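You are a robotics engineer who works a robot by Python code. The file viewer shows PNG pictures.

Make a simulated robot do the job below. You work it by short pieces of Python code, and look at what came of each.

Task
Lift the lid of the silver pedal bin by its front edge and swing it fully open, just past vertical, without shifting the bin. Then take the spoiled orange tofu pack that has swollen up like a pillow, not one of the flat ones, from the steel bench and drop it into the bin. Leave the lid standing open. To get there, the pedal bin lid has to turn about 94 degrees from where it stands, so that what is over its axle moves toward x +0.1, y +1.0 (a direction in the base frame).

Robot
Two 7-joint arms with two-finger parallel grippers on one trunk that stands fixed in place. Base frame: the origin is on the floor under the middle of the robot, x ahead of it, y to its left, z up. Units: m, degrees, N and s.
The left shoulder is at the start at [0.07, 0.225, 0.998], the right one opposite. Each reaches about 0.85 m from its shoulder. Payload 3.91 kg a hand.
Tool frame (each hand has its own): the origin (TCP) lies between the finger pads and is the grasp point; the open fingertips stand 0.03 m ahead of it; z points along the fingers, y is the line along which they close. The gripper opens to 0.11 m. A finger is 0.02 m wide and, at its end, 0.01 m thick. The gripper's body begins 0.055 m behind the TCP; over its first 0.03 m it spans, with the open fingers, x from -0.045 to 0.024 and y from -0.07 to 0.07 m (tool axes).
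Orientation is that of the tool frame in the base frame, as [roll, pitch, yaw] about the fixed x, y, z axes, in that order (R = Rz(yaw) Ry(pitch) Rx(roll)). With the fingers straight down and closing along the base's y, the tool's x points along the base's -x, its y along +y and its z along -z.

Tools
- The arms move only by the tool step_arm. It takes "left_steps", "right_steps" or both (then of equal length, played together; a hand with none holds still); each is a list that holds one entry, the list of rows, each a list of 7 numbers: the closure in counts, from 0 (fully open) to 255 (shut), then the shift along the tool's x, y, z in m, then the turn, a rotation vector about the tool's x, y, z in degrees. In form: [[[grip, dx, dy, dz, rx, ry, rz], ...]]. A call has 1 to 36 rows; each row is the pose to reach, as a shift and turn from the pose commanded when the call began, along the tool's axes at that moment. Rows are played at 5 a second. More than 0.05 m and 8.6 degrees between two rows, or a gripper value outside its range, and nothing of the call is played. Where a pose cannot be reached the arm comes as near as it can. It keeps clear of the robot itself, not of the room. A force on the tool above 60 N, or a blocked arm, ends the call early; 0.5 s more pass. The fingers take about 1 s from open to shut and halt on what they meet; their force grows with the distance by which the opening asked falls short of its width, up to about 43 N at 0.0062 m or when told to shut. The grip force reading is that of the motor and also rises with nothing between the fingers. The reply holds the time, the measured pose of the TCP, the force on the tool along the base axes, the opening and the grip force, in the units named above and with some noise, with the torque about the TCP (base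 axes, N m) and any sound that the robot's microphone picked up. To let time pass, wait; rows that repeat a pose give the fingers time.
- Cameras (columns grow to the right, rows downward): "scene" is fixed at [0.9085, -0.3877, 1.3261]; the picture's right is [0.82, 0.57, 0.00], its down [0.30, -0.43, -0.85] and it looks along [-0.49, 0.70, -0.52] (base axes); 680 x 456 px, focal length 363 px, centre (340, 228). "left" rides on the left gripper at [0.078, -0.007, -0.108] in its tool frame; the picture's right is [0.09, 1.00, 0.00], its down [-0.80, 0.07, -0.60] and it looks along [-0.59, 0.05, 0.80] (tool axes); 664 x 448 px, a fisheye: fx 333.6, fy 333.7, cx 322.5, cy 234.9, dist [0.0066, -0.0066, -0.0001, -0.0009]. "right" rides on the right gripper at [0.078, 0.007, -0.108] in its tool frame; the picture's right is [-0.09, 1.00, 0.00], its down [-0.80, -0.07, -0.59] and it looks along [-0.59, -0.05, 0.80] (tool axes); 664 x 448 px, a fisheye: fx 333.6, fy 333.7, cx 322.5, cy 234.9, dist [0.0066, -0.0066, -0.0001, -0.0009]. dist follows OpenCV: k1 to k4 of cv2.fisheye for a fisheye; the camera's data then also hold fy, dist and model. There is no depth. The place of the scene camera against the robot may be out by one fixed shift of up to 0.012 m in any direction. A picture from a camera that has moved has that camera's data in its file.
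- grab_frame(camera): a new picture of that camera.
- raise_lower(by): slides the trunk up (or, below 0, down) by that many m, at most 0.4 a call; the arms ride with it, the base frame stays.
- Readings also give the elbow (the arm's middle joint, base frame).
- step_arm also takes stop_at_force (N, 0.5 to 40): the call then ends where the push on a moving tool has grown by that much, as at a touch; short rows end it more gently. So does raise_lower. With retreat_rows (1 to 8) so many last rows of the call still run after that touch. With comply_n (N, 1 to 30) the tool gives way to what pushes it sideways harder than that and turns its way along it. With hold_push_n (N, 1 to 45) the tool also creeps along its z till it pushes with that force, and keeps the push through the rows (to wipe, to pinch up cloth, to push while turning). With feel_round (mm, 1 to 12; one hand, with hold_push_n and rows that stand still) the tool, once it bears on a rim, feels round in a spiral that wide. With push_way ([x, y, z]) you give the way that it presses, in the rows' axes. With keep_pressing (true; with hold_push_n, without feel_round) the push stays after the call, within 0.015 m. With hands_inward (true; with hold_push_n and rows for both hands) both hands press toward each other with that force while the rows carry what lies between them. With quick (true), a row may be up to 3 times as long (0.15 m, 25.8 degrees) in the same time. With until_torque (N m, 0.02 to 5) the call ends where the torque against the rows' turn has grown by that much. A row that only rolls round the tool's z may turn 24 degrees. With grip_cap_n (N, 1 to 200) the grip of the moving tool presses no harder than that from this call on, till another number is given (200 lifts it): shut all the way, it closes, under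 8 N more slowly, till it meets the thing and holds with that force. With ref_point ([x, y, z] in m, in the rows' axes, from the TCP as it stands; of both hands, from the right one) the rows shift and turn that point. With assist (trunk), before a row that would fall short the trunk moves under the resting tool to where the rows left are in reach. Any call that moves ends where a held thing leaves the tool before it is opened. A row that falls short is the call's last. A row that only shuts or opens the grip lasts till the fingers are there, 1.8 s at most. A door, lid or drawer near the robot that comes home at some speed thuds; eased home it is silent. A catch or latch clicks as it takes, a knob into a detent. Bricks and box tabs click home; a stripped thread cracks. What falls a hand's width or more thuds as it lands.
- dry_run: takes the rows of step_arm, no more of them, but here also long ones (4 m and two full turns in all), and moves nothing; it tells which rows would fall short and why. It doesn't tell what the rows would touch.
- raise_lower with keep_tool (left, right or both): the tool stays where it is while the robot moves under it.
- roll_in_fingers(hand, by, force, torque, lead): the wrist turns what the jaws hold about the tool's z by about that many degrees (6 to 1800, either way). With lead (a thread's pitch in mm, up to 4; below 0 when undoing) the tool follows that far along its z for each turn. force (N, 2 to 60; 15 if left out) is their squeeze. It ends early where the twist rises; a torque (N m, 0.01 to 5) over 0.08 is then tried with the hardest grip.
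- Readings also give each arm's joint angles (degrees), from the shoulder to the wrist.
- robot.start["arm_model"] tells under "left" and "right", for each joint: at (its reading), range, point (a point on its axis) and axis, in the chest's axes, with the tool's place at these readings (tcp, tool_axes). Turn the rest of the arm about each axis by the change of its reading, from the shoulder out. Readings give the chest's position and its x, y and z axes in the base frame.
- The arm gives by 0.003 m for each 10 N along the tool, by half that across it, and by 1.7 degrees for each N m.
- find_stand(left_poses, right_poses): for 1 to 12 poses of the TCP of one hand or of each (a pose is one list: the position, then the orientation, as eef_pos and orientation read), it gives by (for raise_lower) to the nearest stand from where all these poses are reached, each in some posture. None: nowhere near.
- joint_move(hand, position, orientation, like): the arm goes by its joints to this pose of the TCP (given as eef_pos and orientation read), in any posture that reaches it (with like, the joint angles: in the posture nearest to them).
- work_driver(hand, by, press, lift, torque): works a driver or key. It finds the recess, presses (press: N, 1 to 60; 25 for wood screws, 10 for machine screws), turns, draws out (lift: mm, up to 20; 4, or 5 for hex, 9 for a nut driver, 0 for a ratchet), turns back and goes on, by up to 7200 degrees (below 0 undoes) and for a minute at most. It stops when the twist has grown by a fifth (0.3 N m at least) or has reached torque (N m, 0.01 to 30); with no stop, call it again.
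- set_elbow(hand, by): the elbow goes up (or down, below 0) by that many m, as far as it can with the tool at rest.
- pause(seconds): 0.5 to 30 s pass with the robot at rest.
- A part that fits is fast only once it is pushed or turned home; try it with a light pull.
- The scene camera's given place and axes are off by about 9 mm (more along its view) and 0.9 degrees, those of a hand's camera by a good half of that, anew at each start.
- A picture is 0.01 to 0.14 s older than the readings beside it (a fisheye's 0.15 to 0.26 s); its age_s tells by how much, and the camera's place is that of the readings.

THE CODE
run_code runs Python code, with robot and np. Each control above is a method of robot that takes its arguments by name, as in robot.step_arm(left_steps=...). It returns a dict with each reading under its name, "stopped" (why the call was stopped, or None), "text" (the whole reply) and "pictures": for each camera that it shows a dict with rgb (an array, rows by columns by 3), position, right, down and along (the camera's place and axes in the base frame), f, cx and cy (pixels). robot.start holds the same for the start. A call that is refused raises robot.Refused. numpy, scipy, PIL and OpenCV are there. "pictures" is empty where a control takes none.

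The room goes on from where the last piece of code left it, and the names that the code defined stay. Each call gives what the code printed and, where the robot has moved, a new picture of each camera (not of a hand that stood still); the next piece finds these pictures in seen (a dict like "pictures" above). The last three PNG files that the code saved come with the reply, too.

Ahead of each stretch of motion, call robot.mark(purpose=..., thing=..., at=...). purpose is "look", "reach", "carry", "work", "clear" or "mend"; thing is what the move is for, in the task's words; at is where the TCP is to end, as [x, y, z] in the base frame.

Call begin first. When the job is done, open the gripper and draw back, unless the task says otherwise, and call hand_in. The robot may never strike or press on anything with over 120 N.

Request:
begin()

```text
The code runs in /workdir/runs/start0.
clock: 0.0
left_eef_pos: [0.214, 0.2234, 1.1438]
left_orientation: [-179.6, -0.1, 179.7]
left_force: [0.4, 1.2, -0.3]
left_ft_torque: [0.0, -0.05, -0.02]
left_opening: 0.11
left_finger_force: 0.0
left_joint angles: [33.5, 146.6, 9.4, 117.4, 57.7, 115.2, -97.3]
left_elbow: [-0.0527, 0.3878, 1.2205]
right_eef_pos: [0.303, 0.0604, 1.2022]
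right_orientation: [180.0, -0.1, 180.0]
right_force: [0.1, 0.2, -0.2]
right_ft_torque: [0.01, -0.02, 0.0]
right_opening: 0.1099
right_finger_force: 0.1
right_joint angles: [159.1, 4.6, -114.1, 70.9, 57.0, 115.1, -61.6]
right_elbow: [0.1848, -0.2335, 1.276]
trunk travel left (down, up): [-0.493, 0.447]
chest position: [0.0018, 0.0011, 0.998]
chest axes: [[1.0, 0.0, -0.0019], [0.0, 1.0, -0.0013], [0.0019, 0.0013, 1.0]]
at 0 s; pictures: scene, right, left
```

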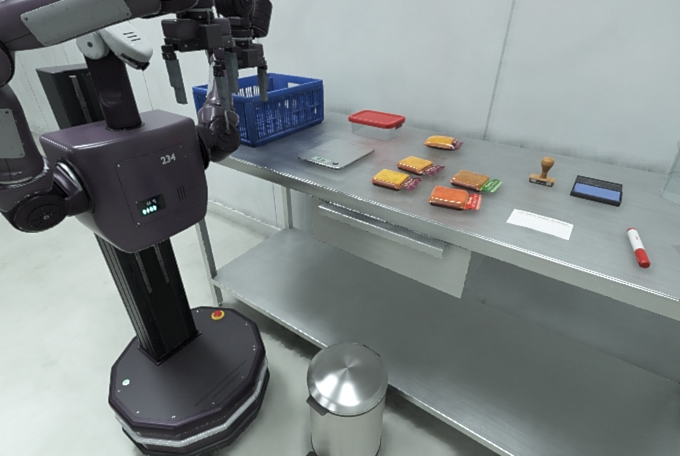

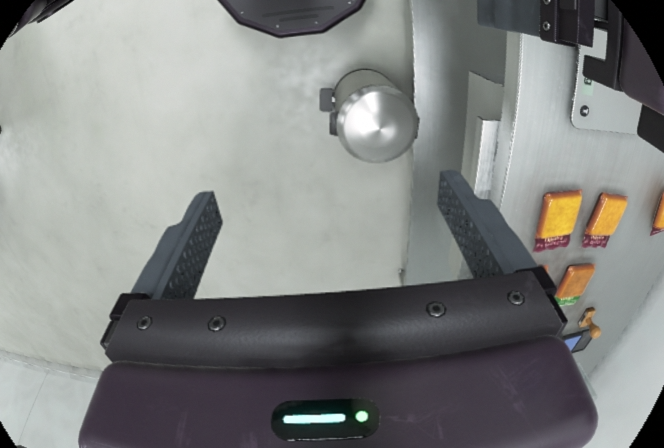

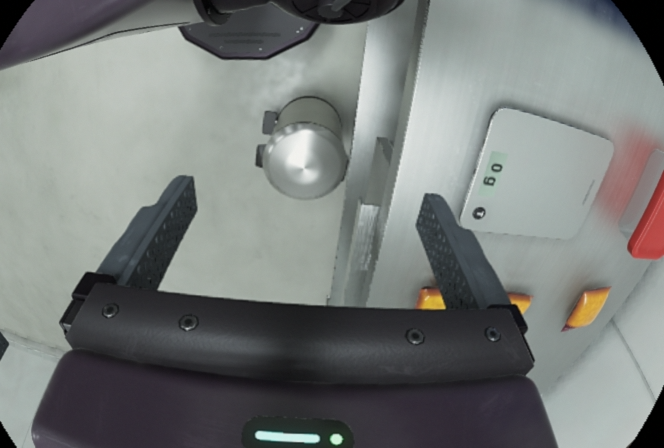

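```python
import numpy as np, cv2
from PIL import Image
S=robot.start
print(S.keys())
for k,v in S['pictures'].items():
    print(k,{a:(b if a!='rgb' else b.shape) for a,b in v.items()})
print(S['arm_model'])
def crop(p,box,s,name):
    im=Image.fromarray(p['rgb'] if isinstance(p,dict) else p).crop(box)
    im=im.resize((int(im.width*s),int(im.height*s)),Image.BICUBIC); im.save(name)
P=S['pictures']
crop(P['scene'],(350,115,530,225),6,'a.png')
crop(P['scene'],(280,320,420,456),6,'b.png')
crop(P['right'],(300,50,440,180),6,'c.png')
```

```text
dict_keys(['stopped', 'text', 'clock', 'left_eef_pos', 'left_orientation', 'left_force', 'left_ft_torque', 'left_opening', 'left_finger_force', 'left_joint angles', 'left_elbow', 'right_eef_pos', 'right_orientation', 'right_force', 'right_ft_torque', 'right_opening', 'right_finger_force', 'right_joint angles', 'right_elbow', 'trunk travel left (down, up)', 'chest position', 'chest axes', 'pictures', 'arm_model'])
scene {'position': array([ 0.9085, -0.3877,  1.3261]), 'right': array([0.8213, 0.5704, 0.    ]), 'down': array([ 0.2981, -0.4292, -0.8526]), 'along': array([-0.4864,  0.7003, -0.5225]), 'f': 363.1, 'cx': 340.0, 'cy': 228.0, 'age_s': 0.056, 'rgb': (456, 680, 3)}
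right {'position': array([0.2242, 0.0674, 1.3085]), 'right': array([ 8.750e-02,  9.961e-01, -8.000e-04]), 'down': array([ 0.8019, -0.07  ,  0.5934]), 'along': array([ 0.591 , -0.0525, -0.805 ]), 'f': 333.6, 'cx': 322.5, 'cy': 234.9, 'fy': 333.7, 'dist': array([ 0.0066, -0.0066, -0.0001, -0.0009]), 'model': 'fisheye', 'age_s': 0.176, 'rgb': (448, 664, 3)}
left {'position': array([0.1356, 0.2171, 1.2522]), 'right': array([-0.0848,  0.9964, -0.0048]), 'down': array([0.8015, 0.0711, 0.5937]), 'along': array([ 0.5919,  0.0465, -0.8047]), 'f': 333.6, 'cx': 322.5, 'cy': 234.9, 'fy': 333.7, 'dist': array([ 0.0066, -0.0066, -0.0001, -0.0009]), 'model': 'fisheye', 'age_s': 0.193, 'rgb': (448, 664, 3)}
{'left': {'at': [33.48, 146.56, 9.4, 117.37, 57.7, 115.19, -97.27], 'range': [[-66.0, 170.0], [-23.0, 147.0], [-147.0, 147.0], [2.0, 144.0], [-84.0, 84.0], [-115.0, 115.0], [-172.0, 172.0]], 'point': [[0.0681, 0.1537, 0.0005], [0.0681, 0.2237, 0.0006], [0.0266, 0.2732, 0.0632], [-0.0549, 0.386, 0.2218], [0.1999, 0.2877, 0.3057], [0.2081, 0.2205, 0.3379], [0.2083, 0.2203, 0.2829]], 'axis': [[0.0, -1.0, -0.0013], [0.8331, -0.0007, 0.5532], [0.4616, -0.5501, -0.6959], [0.4369, 0.8237, -0.3614], [0.055, -0.4255, -0.9033], [0.9923, 0.1234, 0.0023], [-0.0027, 0.0035, 1.0]], 'slides': [False, False, False, False, False, False, False], 'tcp': [0.2087, 0.2198, 0.1479], 'tool_axes': [[-1.0, 0.0032, -0.0027], [0.0032, 1.0, -0.0035], [0.0027, -0.0035, -1.0]]}, 'right': {'at': [159.14, 4.63, -114.14, 70.9, 56.98, 115.12, -61.56], 'range': [[-66.0, 170.0], [-23.0, 147.0], [-147.0, 147.0], [2.0, 144.0], [-84.0, 84.0], [-115.0, 115.0], [-172.0, 172.0]], 'point': [[0.0681, -0.1563, 0.0001], [0.0681, -0.2263, 0.0], [0.0999, -0.2337, 0.0839], [0.1822, -0.2327, 0.2781], [0.3292, -0.0028, 0.363], [0.2968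, 0.0568, 0.3948], [0.2969, 0.0569, 0.3398]], 'axis': [[0.0, -1.0, -0.0013], [0.9351, 0.0005, -0.3543], [0.3532, -0.082, 0.932], [-0.8416, 0.4072, 0.3548], [0.2001, -0.3751, 0.9052], [-0.8792, -0.4764, -0.0031], [0.0024, 0.002, -1.0]], 'slides': [False, False, False, False, False, False, False], 'tcp': [0.2972, 0.0572, 0.2048], 'tool_axes': [[-1.0, -0.0001, -0.0024], [-0.0001, 1.0, 0.002], [0.0024, 0.002, -1.0]]}}
at 0 s; pictures: a.png, b.png, c.png
```

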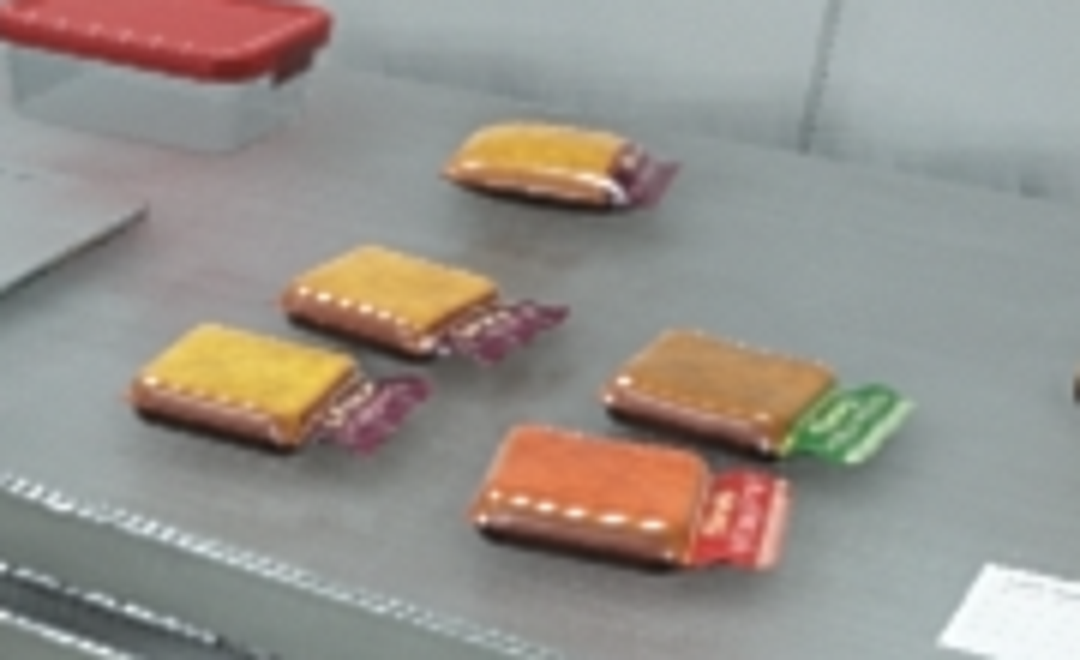

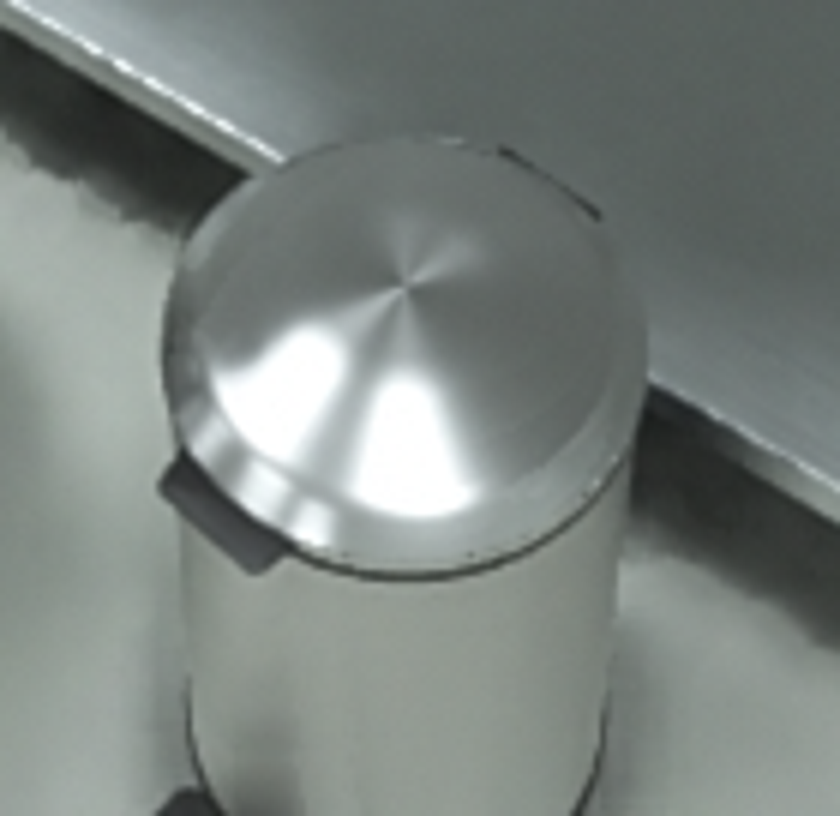

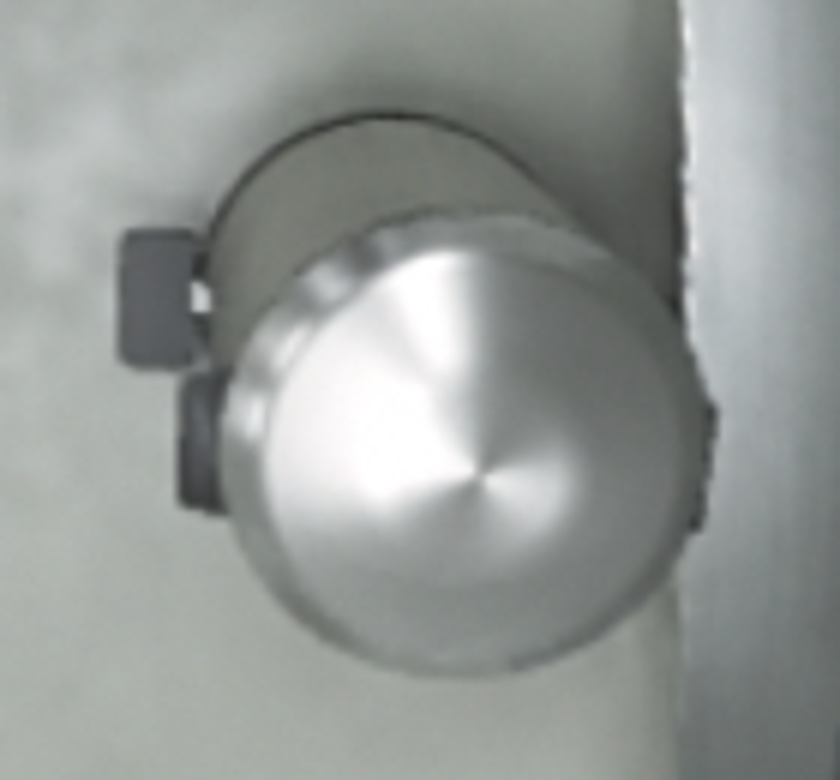

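```python
from scipy.spatial.transform import Rotation as Rot
from scipy.optimize import least_squares
def ray(p,u,v):
    if p.get('model')=='fisheye':
        x=(u-p['cx'])/p['f']; y=(v-p['cy'])/p['fy']; rd=np.hypot(x,y); th=rd; k=p['dist']
        for _ in range(20):
            th=rd/(1+k[0]*th**2+k[1]*th**4+k[2]*th**6+k[3]*th**8)
        s=np.sin(th)/max(rd,1e-9); d=np.array([x*s,y*s,np.cos(th)])
    else:
        d=np.array([(u-p['cx'])/p['f'],(v-p['cy'])/p['f'],1.])
    w=d[0]*np.array(p['right'])+d[1]*np.array(p['down'])+d[2]*np.array(p['along'])
    return np.array(p['position']),w/np.linalg.norm(w)
def proj(p,X):
    d=np.array(X)-np.array(p['position']); x,y,z=d@np.array(p['right']),d@np.array(p['down']),d@np.array(p['along'])
    if p.get('model')=='fisheye':
        r=np.hypot(x,y); th=np.arctan2(r,z); k=p['dist']; td=th*(1+k[0]*th**2+k[1]*th**4+k[2]*th**6+k[3]*th**8)
        return np.array([p['cx']+p['f']*td*x/r,p['cy']+p['fy']*td*y/r]).T
    return np.array([p['cx']+p['f']*x/z,p['cy']+p['f']*y/z]).T
def tri(obs):
    A=np.zeros((3,3));b=np.zeros(3);rs=[ray(*o) for o in obs]
    for o,d in rs:
        M=np.eye(3)-np.outer(d,d);A+=M;b+=M@o
    X=np.linalg.solve(A,b)
    return X.round(4),[round(float(np.linalg.norm(np.cross(X-o,d))),4) for o,d in rs]
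def onz(p,u,v,z):
    o,d=ray(p,u,v); return (o+d*(z-o[2])/d[2]).round(4)
crop(P['left'],(240,80,380,210),6,'a.png')
crop(P['left'],(400,220,664,400),4,'b.png')
crop(P['right'],(460,150,664,380),4,'c.png')
```

```text
at 0 s; pictures: a.png, b.png, c.png
```

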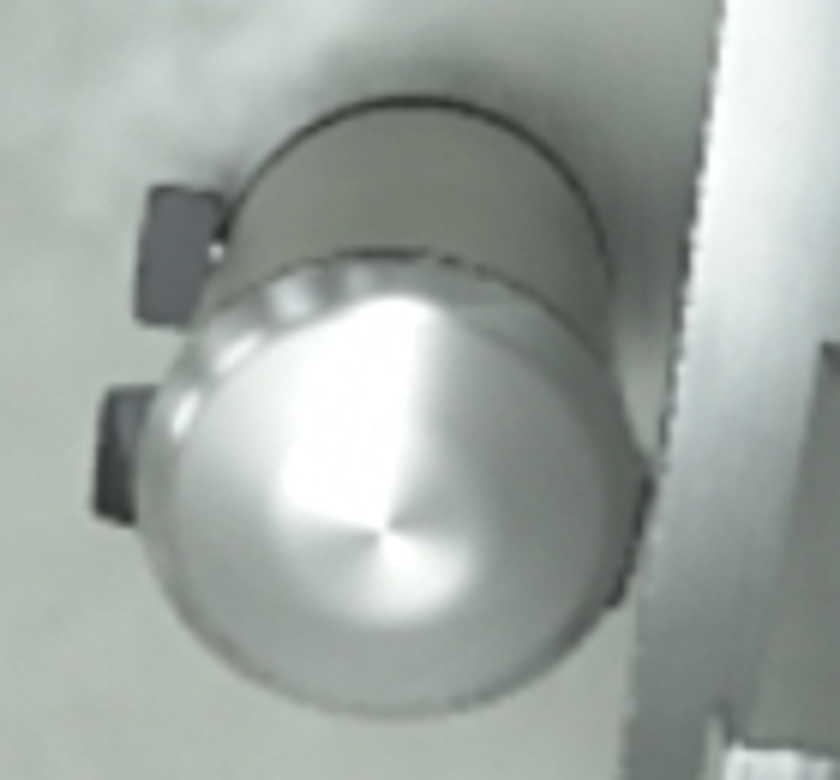

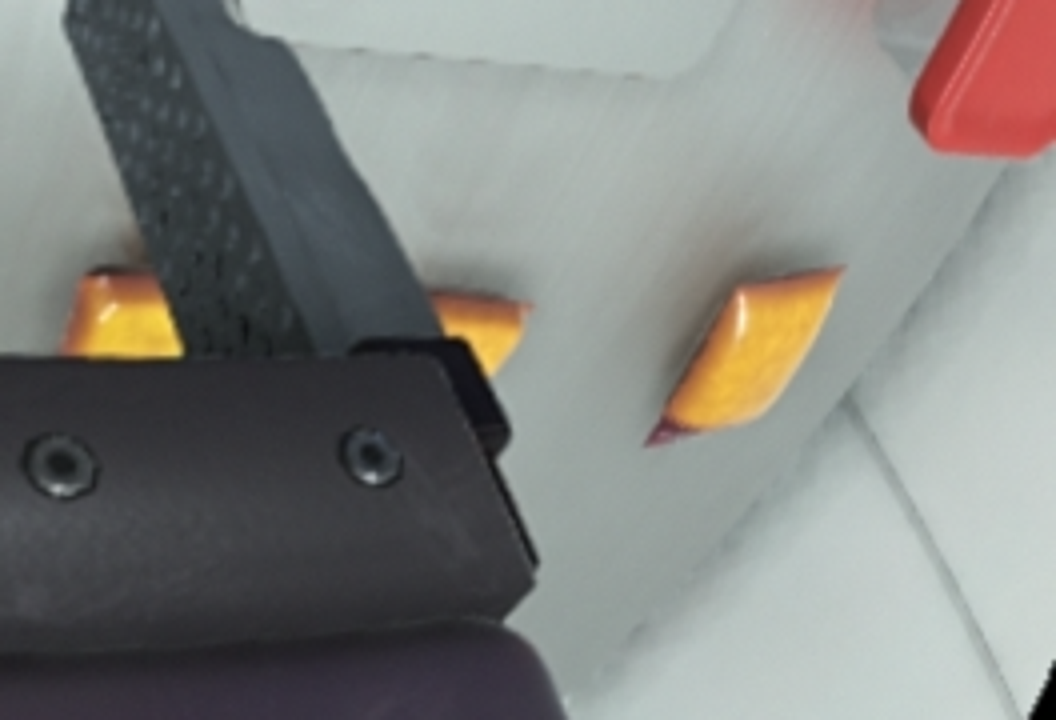

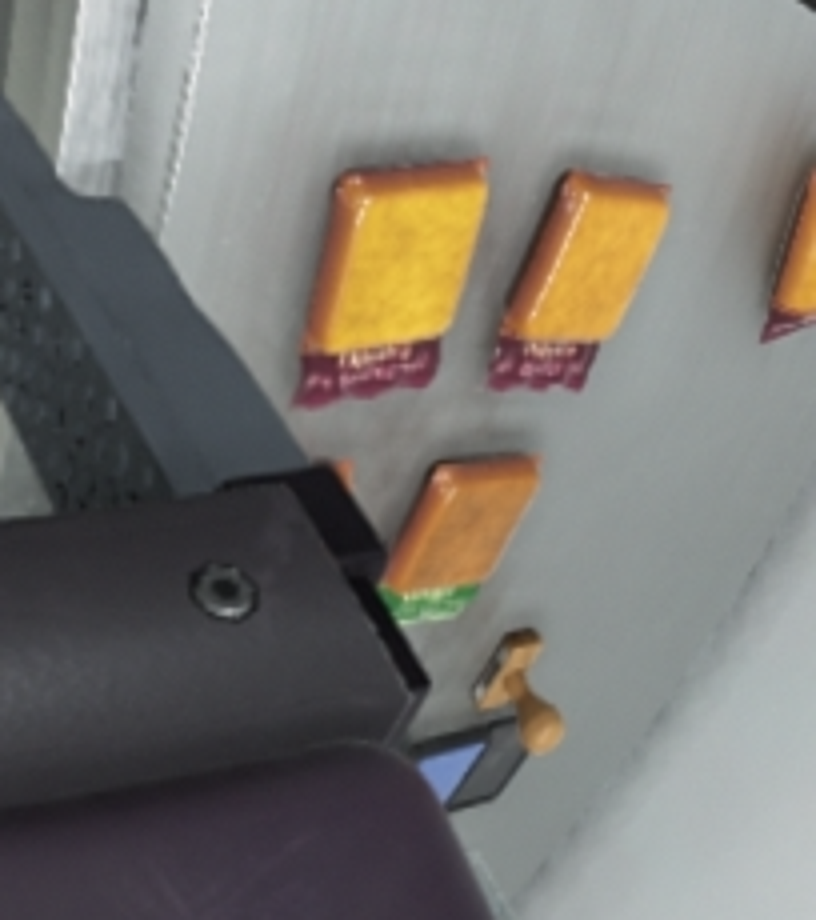

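```python
sc,ri,le=P['scene'],P['right'],P['left']
def c(box,s,u,v): return (box[0]+u/s-0.5,box[1]+v/s-0.5)
bs=lambda u,v:(sc,)+c((280,320),6,u,v)
br=lambda u,v:(ri,)+c((300,50),6,u,v)
bl=lambda u,v:(le,)+c((240,80),6,u,v)
print('apex',tri([bs(406,288),br(483,478),bl(384,536)]))
print('tab -x outer',tri([bs(158,488),br(183,374),bl(104,388)]))
print('tab +x outer',tri([bs(254,576),br(180,508),bl(92,516)]))
print('hinge -x',tri([bs(503,148),br(716,403),bl(652,478)]))
print('hinge +x',tri([bs(603,215),br(703,530),bl(620,605)]))
print('pedal',tri([br(120,232),bl(150,186)]),tri([br(118,366),bl(135,320)]))
ps=lambda u,v:(sc,)+c((350,115),6,u,v)
pl=lambda u,v:(le,)+c((400,220),4,u,v)
pr=lambda u,v:(ri,)+c((460,150),4,u,v)
print('pack corner -x-y',tri([ps(443,176),pl(738,288)]))
print('pack tab +x-y',tri([ps(655,208),pl(645,446),pr(762,342)]))
print('flat1 -x-y',tri([ps(128,398),pr(338,177),pl(82,277)]))
print('flat1 tab',tri([ps(368,455),pr(294,405)]))
print('flat1 tab2',tri([ps(432,382),pr(432,385)]))
print('flat2 -x-y',tri([ps(280,298),pr(570,172)]))
print('flat2 tab2',tri([ps(570,312),pr(582,390)]))
```

```text
apex (array([0.5282, 0.1971, 0.4185]), [0.001, 0.0037, 0.0029])
tab -x outer (array([0.4786, 0.0621, 0.3823]), [0.001, 0.0036, 0.0037])
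tab +x outer (array([0.5438, 0.0547, 0.3847]), [0.0022, 0.0042, 0.0022])
hinge -x (array([0.5058, 0.3204, 0.3832]), [0.0031, 0.0015, 0.0037])
hinge +x (array([0.5727, 0.3137, 0.3838]), [0.002, 0.0035, 0.0042])
pedal (array([0.4618, 0.0338, 0.0938]), [0.0018, 0.0018]) (array([0.5482, 0.025 , 0.091 ]), [0.0011, 0.0011])
pack corner -x-y (array([0.4647, 0.7324, 0.9297]), [0.0053, 0.0053])
pack tab +x-y (array([0.5755, 0.7531, 0.9272]), [0.0066, 0.0058, 0.0075])
flat1 -x-y (array([0.4634, 0.3895, 0.9228]), [0.006, 0.0039, 0.0038])
flat1 tab (array([0.5763, 0.4057, 0.9216]), [0.0022, 0.0022])
flat1 tab2 (array([0.5705, 0.4834, 0.9254]), [0.0025, 0.0025])
flat2 -x-y (array([0.4654, 0.5343, 0.9219]), [0.0065, 0.0065])
flat2 tab2 (array([0.5893, 0.6034, 0.9229]), [0.0033, 0.0033])
at 0 s; pictures: none, as the robot has not moved
```

```python
crop(sc,(280,160,500,320),5,'a.png')
crop(ri,(400,0,560,230),4,'b.png')
crop(le,(320,0,460,320),3.2,'c.png')
```

```text
at 0 s; pictures: a.png, b.png, c.png
```

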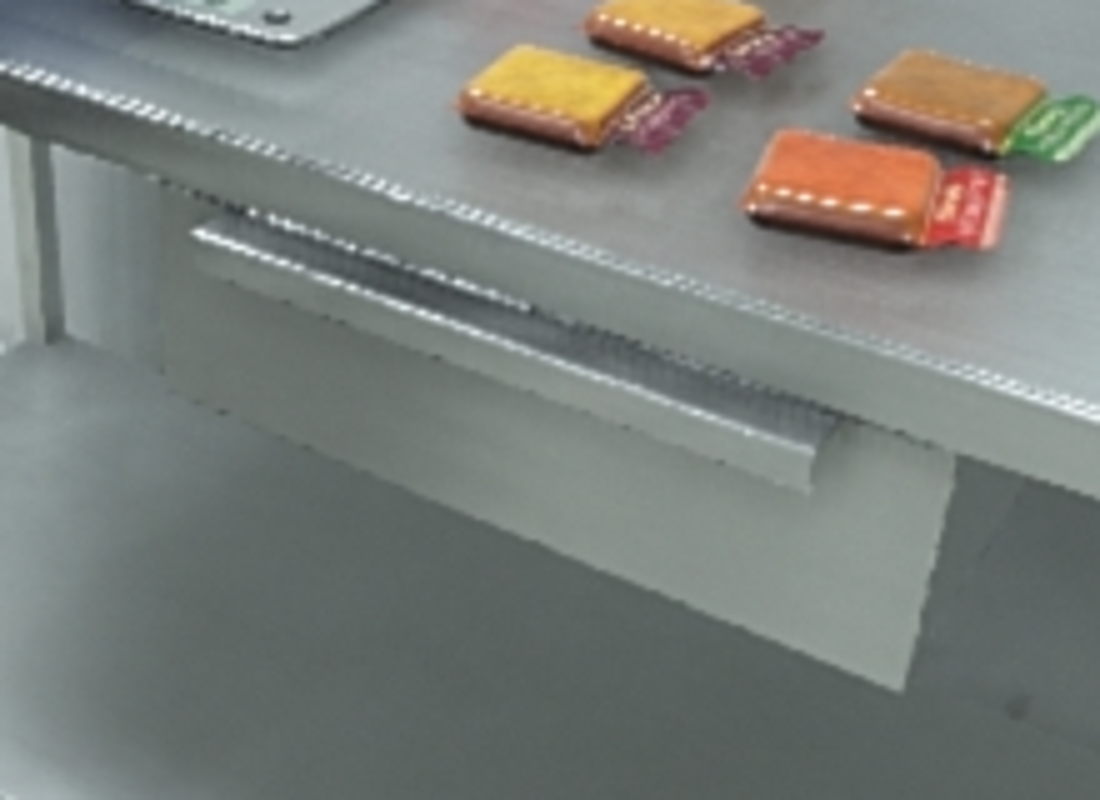

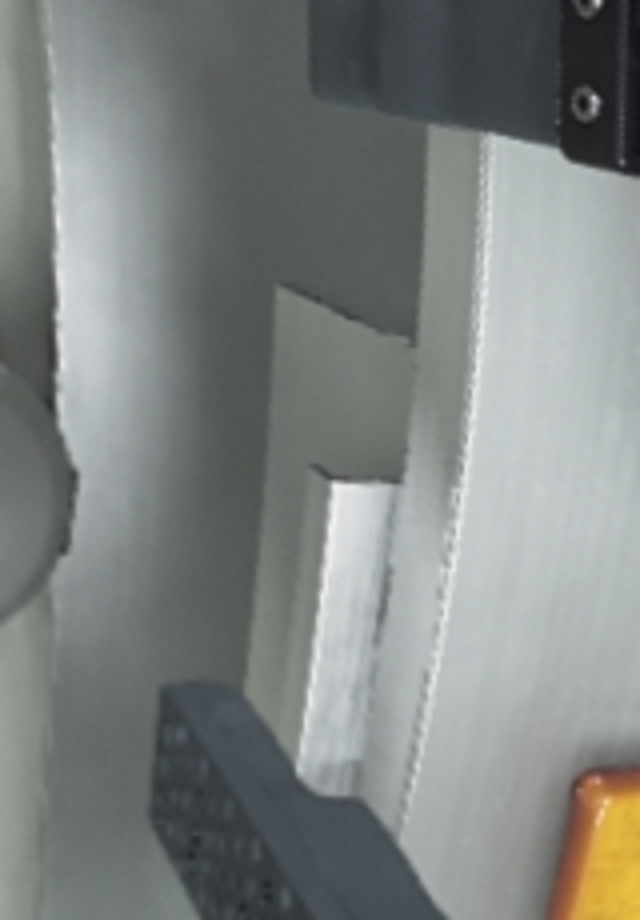

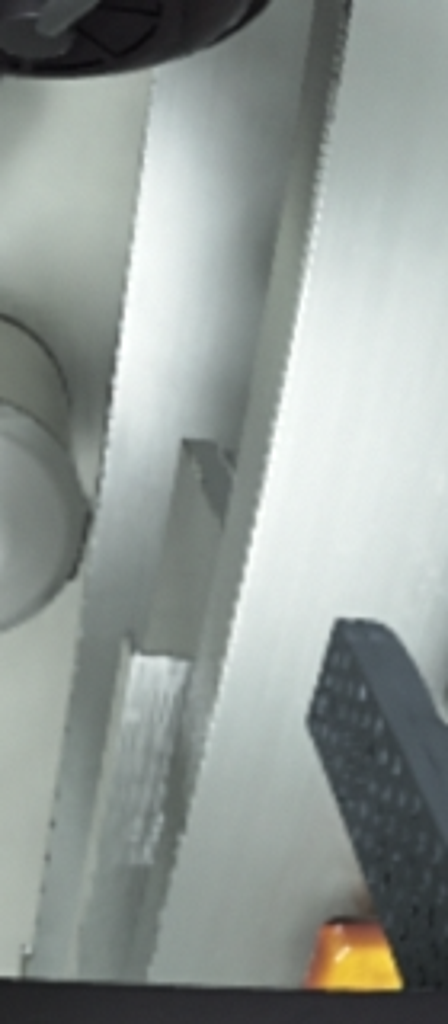

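```python
ds=lambda u,v:(sc,)+c((280,160),5,u,v)
dr=lambda u,v:(ri,)+c((400,0),4,u,v)
dl=lambda u,v:(le,)+c((320,0),3.2,u,v)
print('drawer -x bottom',tri([ds(165,388),dr(277,285),dl(182,438)]))
print('handle -x top',tri([ds(192,232),dr(329,479),dl(132,654)]))
print('handle -x bot',tri([ds(194,265),dr(310,464),dl(124,632)]))
def ony(p,u,v,y):
    o,d=ray(p,u,v); return (o+d*(y-o[1])/d[1]).round(4)
print('drawer +x bottom',ony(*ds(903,690),0.33),'handle +x',ony(*ds(813,452),0.30))
for z in (0.89,0.90,0.91,0.92):
    print(z,onz(*ds(0,68),z),onz(*ds(1095,412),z),onz(*dr(486,140),z),onz(*dr(405,830),z),onz(*dl(345,30),z),onz(*dl(155,960),z))
```

```text
drawer -x bottom (array([0.3126, 0.3206, 0.7279]), [0.0023, 0.0007, 0.0018])
handle -x top (array([0.3641, 0.288 , 0.8644]), [0.0023, 0.0016, 0.0011])
handle -x bot (array([0.3647, 0.2875, 0.8448]), [0.0025, 0.0019, 0.0023])
drawer +x bottom [0.7682 0.33   0.7161] handle +x [0.7129 0.3    0.8533]
0.89 [0.168  0.3548 0.89  ] [0.817  0.3451 0.89  ] [0.2304 0.3266 0.89  ] [0.5007 0.332  0.89  ] [0.1044 0.321  0.89  ] [0.5241 0.3217 0.89  ]
0.9 [0.185  0.3378 0.9   ] [0.8191 0.3283 0.9   ] [0.2303 0.3204 0.9   ] [0.4941 0.3257 0.9   ] [0.1053 0.3181 0.9   ] [0.5133 0.3188 0.9   ]
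0.91 [0.202  0.3208 0.91  ] [0.8212 0.3115 0.91  ] [0.2301 0.3142 0.91  ] [0.4875 0.3193 0.91  ] [0.1061 0.3153 0.91  ] [0.5026 0.3159 0.91  ]
0.92 [0.2189 0.3038 0.92  ] [0.8233 0.2947 0.92  ] [0.23  0.308 0.92 ] [0.4809 0.313  0.92  ] [0.107  0.3124 0.92  ] [0.4919 0.313  0.92  ]
at 0 s; pictures: none, as the robot has not moved
```

```python
AM=S['arm_model']
def fk(hand,q,cz=0.998):
    m=AM[hand]; R=np.eye(3); t=np.zeros(3); pts=[]; axs=[]
    for i in range(7):
        p=np.array(m['point'][i]); a=np.array(m['axis'][i]); a=a/np.linalg.norm(a)
        pts.append(R@p+t); axs.append(R@a)
        th=np.radians(q[i]-m['at'][i]); K=np.array([[0,-a[2],a[1]],[a[2],0,-a[0]],[-a[1],a[0],0]])
        Ri=np.eye(3)+np.sin(th)*K+(1-np.cos(th))*K@K
        t=t+R@(p-Ri@p); R=R@Ri
    off=np.array([0.0018,0.0011,cz])
    return R@np.array(m['tcp'])+t+off, R@np.array(m['tool_axes']).T, np.array(pts)+off, np.array(axs)
np.set_printoptions(precision=3,suppress=True,linewidth=160)
for h in ('left','right'):
    print(h,*fk(h,S[h+'_joint angles'])[:2],sep='\n'); print(*fk(h,[0]*7),sep='\n')
crop(sc,(130,0,350,200),5,'a.png')
crop(sc,(0,0,340,456),2.4,'b.png')
print(onz(sc,254,147,0.91),onz(sc,323,122,0.91))
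```

```text
left
[0.21  0.221 1.146]
[[-1.     0.004  0.003]
 [ 0.004  1.    -0.003]
 [-0.003 -0.003 -1.   ]]
[0.072 0.226 0.149]
[[-1.    -0.     0.002]
 [-0.     1.     0.001]
 [-0.002  0.001 -1.   ]]
[[0.07  0.155 0.998]
 [0.07  0.225 0.999]
 [0.07  0.225 0.909]
 [0.091 0.225 0.699]
 [0.071 0.226 0.414]
 [0.071 0.226 0.339]
 [0.071 0.226 0.284]]
[[ 0.    -1.    -0.001]
 [ 1.     0.     0.002]
 [-0.002 -0.001  1.   ]
 [ 0.    -1.    -0.001]
 [ 1.     0.     0.002]
 [ 0.    -1.    -0.001]
 [-0.002 -0.001  1.   ]]
right
[0.299 0.059 1.203]
[[-1.    -0.002  0.002]
 [-0.002  1.     0.002]
 [-0.002  0.002 -1.   ]]
[ 0.072 -0.224  0.148]
[[-1.     0.     0.002]
 [ 0.     1.     0.001]
 [-0.002  0.001 -1.   ]]
[[ 0.07  -0.155  0.998]
 [ 0.07  -0.225  0.998]
 [ 0.07  -0.225  0.908]
 [ 0.09  -0.225  0.698]
 [ 0.071 -0.225  0.413]
 [ 0.071 -0.224  0.338]
 [ 0.071 -0.224  0.283]]
[[ 0.    -1.    -0.001]
 [-1.     0.    -0.002]
 [ 0.002  0.001 -1.   ]
 [ 0.    -1.    -0.001]
 [-1.    -0.    -0.002]
 [ 0.    -1.    -0.001]
 [ 0.002  0.001 -1.   ]]
[-0.027  0.44   0.91 ] [-0.022  0.827  0.91 ]
at 0 s; pictures: a.png, b.png
```

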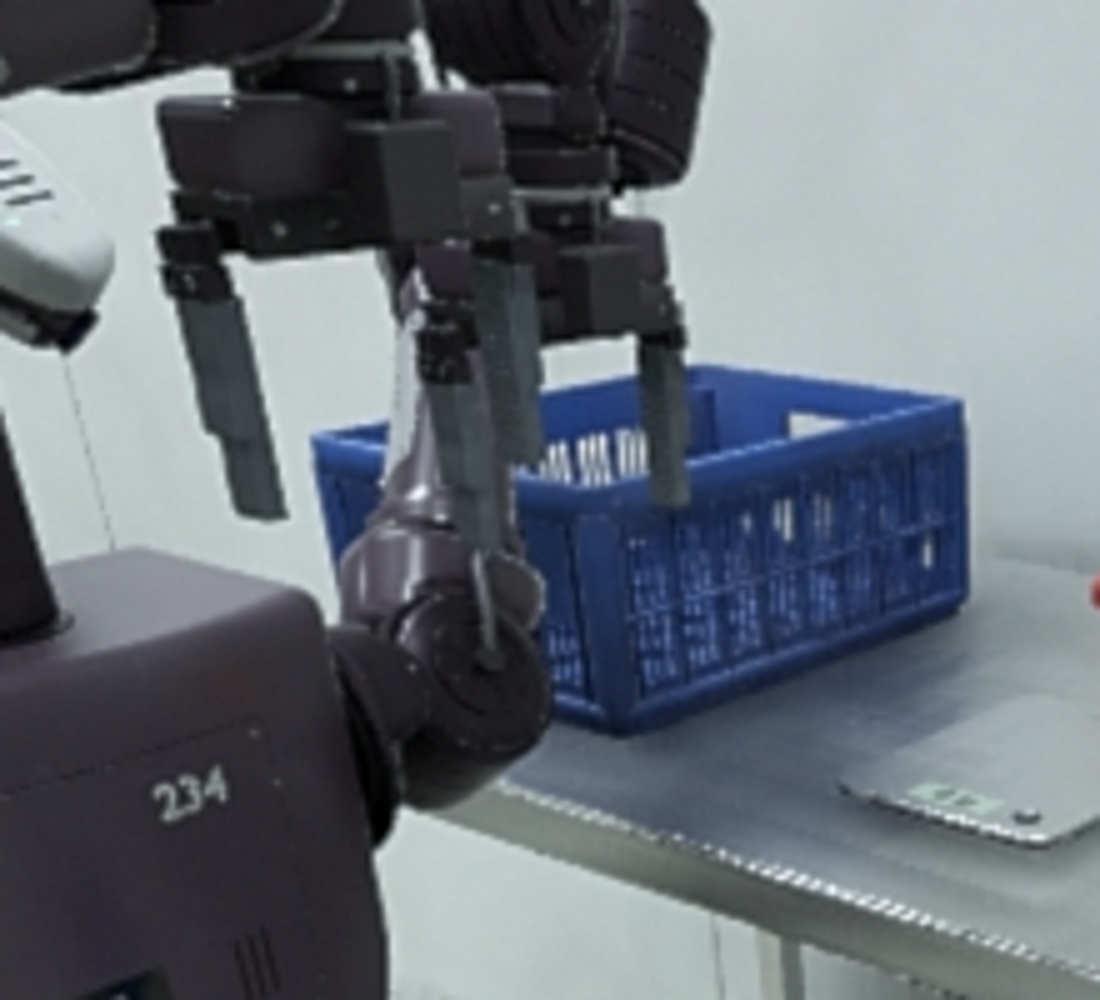

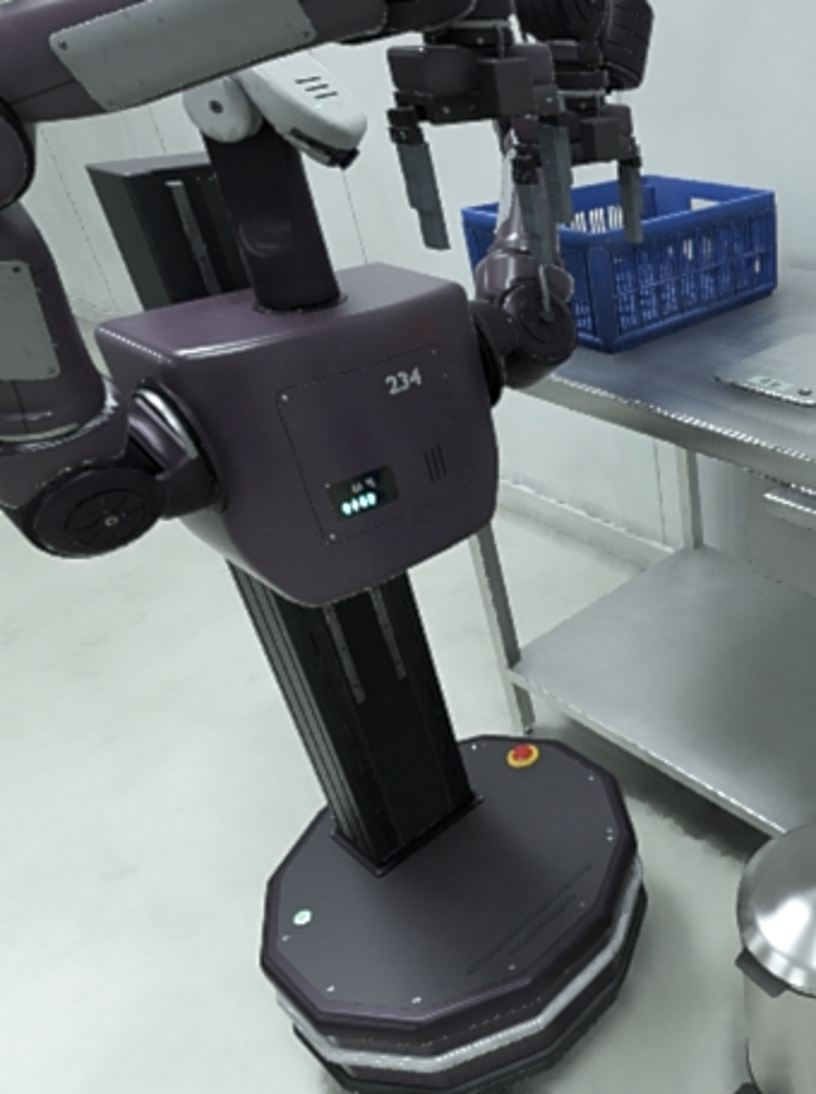

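```python
from scipy.spatial.transform import Slerp
def Rof(o): return Rot.from_euler('xyz',o,degrees=True).as_matrix()
def eul(R): return Rot.from_matrix(R).as_euler('xyz',degrees=True)
last=S
def pose(h,r=None):
    r=r or last
    return np.array(r[h+'_eef_pos']),Rof(r[h+'_orientation'])
def rows(h,poses,base=None):
    p0,R0=base or pose(h)
    return [[[float(g)]+(R0.T@(p-p0)).tolist()+Rot.from_matrix(R0.T@R).as_rotvec(degrees=True).tolist() for p,R,g in poses]]
def counts(w): return int(round(255*(1-w/0.11)))
def unit(v): v=np.array(v,float); return v/np.linalg.norm(v)
def bez(ctrl,s):
    c_=[np.array(x,float) for x in ctrl]
    while len(c_)>1: c_=[a*(1-s)+b*s for a,b in zip(c_,c_[1:])]
    return c_[0]
def ease(t,a=0.25):
    v=1/(1-a)
    return v*t*t/(2*a) if t<a else (1-v*(1-t)**2/(2*a) if t>1-a else v*(t-a/2))
def path(ctrl,R0,R1,g0,g1,n):
    sl=Slerp([0,1],Rot.from_matrix([R0,R1])); out=[]
    for i in range(1,n+1):
        s=min(1,ease(i/n)); out.append((bez(ctrl,s),sl(s).as_matrix(),round(g0+(g1-g0)*s)))
    return out
def steps(h,ps):
    p,R=pose(h); a=[];b=[]
    for q,Q,g in ps:
        a.append(np.linalg.norm(q-p)); b.append(np.degrees(Rot.from_matrix(R.T@Q).magnitude())); p,R=q,Q
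    return max(a),max(b)
U=unit([0.107,0.994,0]); A=np.cross(U,[0,0,1.]); Z=np.array([0,0,1.])
H=np.array([0.5387,0.314,0.383])
def hookR(slope,skew):
    s,k=np.radians([slope,skew])
    f=U*np.cos(s)-Z*np.sin(s); y=U*np.sin(s)+Z*np.cos(s)
    z=f*np.cos(k)+A*np.sin(k)
    return np.array([np.cross(y,z),y,z]).T
W=0.04
def tcp_from_tip(tip,R,w=W): return tip-0.03*R[:,2]+w/2*R[:,1]
def lidpt(r,h,th,a=0):
    t=np.radians(th)
    return H+a*A+r*(-U*np.cos(t)+Z*np.sin(t))+h*(U*np.sin(t)+Z*np.cos(t))
def ik(h,p,R,q0,cz=0.998,wq=0.002):
    lo,hi=np.array(AM[h]['range']).T
    q0=np.clip(q0,lo+0.5,hi-0.5)
    def f(q):
        P_,R_,_,_=fk(h,q,cz)
        return np.r_[(P_-p)*10,Rot.from_matrix(R.T@R_).as_rotvec()*2,wq*np.radians(q-q0)*10]
    s=least_squares(f,q0,bounds=(lo,hi))
    return s.x,np.linalg.norm(s.fun[:3])/10,np.degrees(np.linalg.norm(s.fun[3:6])/2)
R1=hookR(27,25); tip=lidpt(0.241,-0.02,0,-0.005); hookp=tcp_from_tip(tip,R1)
pre=hookp-0.07*R1[:,2]
p0,R0=pose('right')
pa=path([p0,[0.42,-0.05,1.0],[0.42,-0.11,0.55],pre],R0,R1,0,counts(W),26)
print(steps('right',pa),pre,hookp,eul(R1))
arc=[(hookp,R1,counts(W))]
for th in np.linspace(0,94,9):
    R=hookR(27-17*th/94,25); arc.append((tcp_from_tip(lidpt(0.241,-0.005,th,-0.005),R),R,counts(W)))
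q=np.array(S['right_joint angles'])
for p,R,g in pa+arc:
    q,e1,e2=ik('right',p,R,q); print(p,q.round(0),round(e1,4),round(e2,1),fk('right',q)[2][3])
d=robot.dry_run(right_steps=rows('right',pa+arc)); print(d)
```

```text
(np.float64(0.04872476727790491), np.float64(3.529516144466779)) [0.458 0.008 0.422] [0.494 0.061 0.393] [114.787  11.062 151.294]
[0.304 0.059 1.2  ] [ 159.    4. -115.   71.   58.  115.  -62.] 0.0 0.0 [ 0.186 -0.23   1.275]
[0.308 0.055 1.192] [ 160.    5. -118.   72.   61.  113.  -60.] 0.0 0.0 [ 0.183 -0.233  1.277]
[0.315 0.049 1.18 ] [ 161.    5. -122.   74.   68.  109.  -57.] 0.0 0.0 [ 0.177 -0.235  1.279]
[0.324 0.04  1.161] [ 163.    4. -129.   76.   82.  104.  -49.] 0.0 0.0 [ 0.17  -0.23   1.281]
[0.334 0.029 1.136] [ 170.   -1. -145.   79.   84.   91.  -60.] 0.006 2.9 [ 0.138 -0.208  1.29 ]
[0.346 0.017 1.103] [ 167.   -1. -147.   80.   84.   91.  -61.] 0.0193 8.7 [ 0.151 -0.208  1.287]
[0.359 0.003 1.062] [ 161.   -0. -147.   79.   84.   94.  -61.] 0.0356 16.0 [ 0.182 -0.213  1.277]
[ 0.37  -0.009  1.019] [ 154.    1. -147.   78.   84.   96.  -61.] 0.0516 23.3 [ 0.217 -0.219  1.26 ]
[ 0.38  -0.021  0.973] [ 145.    2. -147.   75.   84.   98.  -63.] 0.0664 30.5 [ 0.255 -0.225  1.235]
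[ 0.389 -0.031  0.927] [ 135.    3. -147.   70.   84.  100.  -65.] 0.0795 37.0 [ 0.293 -0.231  1.199]
[ 0.397 -0.039  0.879] [ 124.    5. -147.   64.   84.  101.  -70.] 0.0907 42.7 [ 0.327 -0.238  1.153]
[ 0.404 -0.046  0.832] [ 112.    6. -147.   56.   84.  100.  -77.] 0.1003 47.0 [ 0.354 -0.246  1.095]
[ 0.41  -0.051  0.784] [  99.    8. -147.   45.   84.   96.  -88.] 0.1091 49.1 [ 0.368 -0.254  1.028]
[ 0.416 -0.055  0.737] [  84.    8. -147.   32.   84.   89. -101.] 0.1183 48.2 [ 0.365 -0.258  0.953]
[ 0.421 -0.056  0.691] [  64.    1. -147.    2.   84.   83. -108.] 0.1424 39.1 [ 0.332 -0.218  0.851]
[ 0.426 -0.056  0.647] [  56.    5. -147.    2.   84.   69. -122.] 0.1211 39.0 [ 0.308 -0.242  0.815]
[ 0.43  -0.053  0.605] [  47.    8. -147.    2.   84.   54. -136.] 0.0983 37.7 [ 0.279 -0.257  0.784]
[ 0.435 -0.048  0.565] [  40.    9. -147.    2.   81.   41. -148.] 0.0828 34.0 [ 0.251 -0.259  0.76 ]
[ 0.439 -0.041  0.528] [  35.    7. -147.    2.   75.   32. -158.] 0.0728 28.2 [ 0.23  -0.25   0.745]
[ 0.444 -0.032  0.494] [  32.    5. -147.    2.   70.   24. -165.] 0.0609 22.5 [ 0.215 -0.24   0.735]
[ 0.448 -0.022  0.469] [  30.    3. -147.    2.   66.   19. -169.] 0.0498 17.7 [ 0.205 -0.23   0.73 ]
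[ 0.451 -0.012  0.45 ] [  29.    1. -147.    2.   63.   15. -171.] 0.0406 14.0 [ 0.199 -0.221  0.727]
[ 0.454 -0.004  0.437] [  28.    0. -147.    2.   61.   13. -172.] 0.0334 11.3 [ 0.196 -0.215  0.725]
[0.456 0.003 0.428] [  28.   -1. -147.    2.   60.   12. -172.] 0.028 9.4 [ 0.194 -0.21   0.725]
[0.458 0.007 0.423] [  27.   -1. -147.    2.   59.   11. -172.] 0.0249 8.4 [ 0.193 -0.207  0.724]
[0.458 0.008 0.422] [  27.   -1. -147.    2.   59.   11. -172.] 0.0239 8.1 [ 0.193 -0.206  0.724]
[0.494 0.061 0.393] [  30.   -8. -147.    2.   45.    9. -172.] 0.0034 2.9 [ 0.205 -0.173  0.735]
[0.494 0.061 0.408] [  31.   -8. -147.    2.   47.   10. -172.] 0.0094 3.5 [ 0.207 -0.174  0.735]
[0.494 0.064 0.457] [  32.   -7. -147.    2.   54.   10. -171.] 0.0254 7.9 [ 0.213 -0.178  0.738]
[0.495 0.077 0.503] [  34.   -7. -147.    2.   59.   11. -167.] 0.0375 12.3 [ 0.221 -0.176  0.743]
[0.498 0.099 0.546] [  36.   -9. -147.    2.   62.   12. -165.] 0.0465 15.7 [ 0.229 -0.167  0.75 ]
[0.501 0.13  0.583] [  38.  -12. -147.    2.   62.   11. -163.] 0.0523 17.7 [ 0.237 -0.151  0.759]
[0.505 0.167 0.613] [  40.  -16. -147.    2.   60.   10. -162.] 0.0546 18.0 [ 0.241 -0.131  0.77 ]
[0.51  0.21  0.635] [  81.   -8. -147.   73.   38.  -27. -172.] 0.0013 0.7 [ 0.36  -0.175  0.936]
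[0.515 0.256 0.646] [  78.  -13. -144.   65.   35.  -26. -170.] 0.0 0.0 [ 0.35  -0.148  0.923]
[0.52  0.304 0.648] [  72.  -20. -142.   52.   32.  -23. -167.] 0.0 0.0 [ 0.331 -0.113  0.899]
{'stopped': None, 'text': 'right hand would fall short: row 5, 6, 7, 8, 9, 10, 11, 12, 13, 14, 15, 16, 17, 18, 19, 20, 21, 22, 23, 24, 25, 26, 27, 28, 29, 30, 31, 32, 33, 34, 35, 36 (row 5: joint 1, 5 at its end (1 is at the shoulder); short by 0.021 m and 2.0 degrees; the last pose is in reach with the trunk moved by -0.05 m; with assist the robot looks for a place from which the rows are in reach)', 'right hand would fall short': 'row 5, 6, 7, 8, 9, 10, 11, 12, 13, 14, 15, 16, 17, 18, 19, 20, 21, 22, 23, 24, 25, 26, 27, 28, 29, 30, 31, 32, 33, 34, 35, 36 (row 5: joint 1, 5 at its end (1 is at the shoulder); short by 0.021 m and 2.0 degrees; the last pose is in reach with the trunk moved by -0.05 m; with assist the robot looks for a place from which the rows are in reach)', 'pictures': {}}
at 0 s; pictures: scene
```

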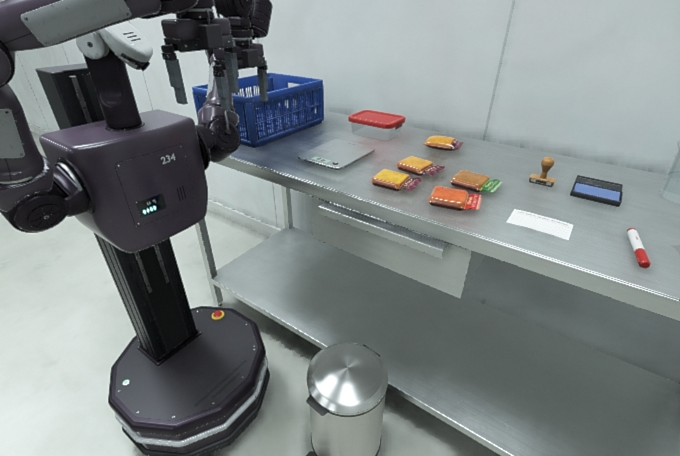

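```python
rng=np.random.default_rng(0)
def sols(h,p,R,cz=0.998,n=40):
    lo,hi=np.array(AM[h]['range']).T; out=[]
    for _ in range(n):
        q,e1,e2=ik(h,p,R,rng.uniform(lo,hi),cz,wq=0.0005)
        if e1<0.001 and e2<0.3: out.append(q)
    return sorted(out,key=lambda q:q[2])
for nm,(p,R,g) in (('pre',pa[-1]),('hook',arc[0]),('end',arc[-1])):
    print(nm,p)
    for q in sols('right',p,R,n=24): print(q.round(0),fk('right',q)[2][3])
print(robot.find_stand(right_poses=[list(p)+list(eul(R)) for p,R,g in [pa[-1]]+arc])['text'])
```

```text
pre [0.458 0.008 0.422]
[  41.   22. -117.   60.   32.    7.  143.] [ 0.25  -0.32   0.777]
[  9.  18. -48.  62. -16.  14.  89.] [ 0.131 -0.306  0.715]
[  6.  14. -35.  61. -25.  11.  78.] [ 0.115 -0.285  0.707]
[  2. -15.  22.  53. -54. -21.  31.] [ 0.099 -0.155  0.707]
[  4. -20.  34.  52. -56. -29.  23.] [ 0.107 -0.132  0.715]
[  57.  -23.  144.   55.   49.  -58. -136.] [ 0.298 -0.119  0.833]
[  57.  -23.  144.   55.   49.  -58. -136.] [ 0.298 -0.119  0.833]
[  57.  -23.  144.   55.   49.  -58. -136.] [ 0.298 -0.119  0.833]
[  58.  -21.  147.   54.   51.  -56. -139.] [ 0.301 -0.127  0.832]
hook [0.494 0.061 0.393]
[ 31.   7. -95.  37.  18.  20. 130.] [ 0.225 -0.242  0.741]
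[ 30.   7. -90.  37.  14.  21. 126.] [ 0.221 -0.244  0.739]
[ 26.   7. -77.  39.   4.  22. 112.] [ 0.208 -0.245  0.731]
[ 26.   7. -75.  39.   3.  22. 110.] [ 0.206 -0.244  0.731]
[ 18.  -1. -31.  33. -29.  15.  66.] [ 0.178 -0.209  0.718]
[ 17.  -4. -21.  31. -34.  12.  57.] [ 0.178 -0.199  0.719]
[ 18.  -9.  -0.  25. -42.   2.  38.] [ 0.182 -0.18   0.723]
end [0.52  0.304 0.648]
[  74.  -22. -147.   52.   32.  -26. -162.] [ 0.33  -0.105  0.908]
[  74.  -22. -147.   52.   32.  -26. -162.] [ 0.33  -0.105  0.908]
[  74.  -22. -147.   52.   32.  -26. -162.] [ 0.33  -0.105  0.908]
[  70.  -18. -138.   52.   32.  -21. -172.] [ 0.33  -0.121  0.89 ]
[  61.  -12. -119.   53.   27.  -12.  167.] [ 0.319 -0.148  0.849]
[  60.  -11. -117.   53.   27.  -11.  166.] [ 0.318 -0.15   0.846]
[ 49.  -8. -96.  55.  18.  -4. 143.] [ 0.29  -0.164  0.803]
[ 31. -11. -63.  56.  -1.   0. 109.] [ 0.228 -0.15   0.753]
[ 22. -17. -45.  55. -12.  -1.  89.] [ 0.191 -0.123  0.742]
[ 21. -18. -43.  55. -13.  -2.  87.] [ 0.187 -0.119  0.742]
[ 17. -23. -32.  55. -19.  -4.  74.] [ 0.168 -0.098  0.744]
[ 17. -23. -32.  55. -19.  -4.  74.] [ 0.167 -0.098  0.744]
[ 17. -23. -32.  55. -19.  -4.  74.] [ 0.168 -0.098  0.744]
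[ 17. -23. -32.  55. -19.  -4.  74.] [ 0.167 -0.098  0.744]
[ 17. -23. -32.  55. -19.  -4.  74.] [ 0.168 -0.098  0.744]
[ 17. -23. -32.  55. -19.  -4.  74.] [ 0.168 -0.098  0.744]
[ 17. -23. -32.  55. -19.  -4.  74.] [ 0.167 -0.098  0.744]
[ 17. -23. -32.  55. -19.  -4.  74.] [ 0.168 -0.098  0.744]
[ 17. -23. -32.  55. -19.  -4.  74.] [ 0.167 -0.098  0.744]
by: -0.2
at 0 s; pictures: scene
```

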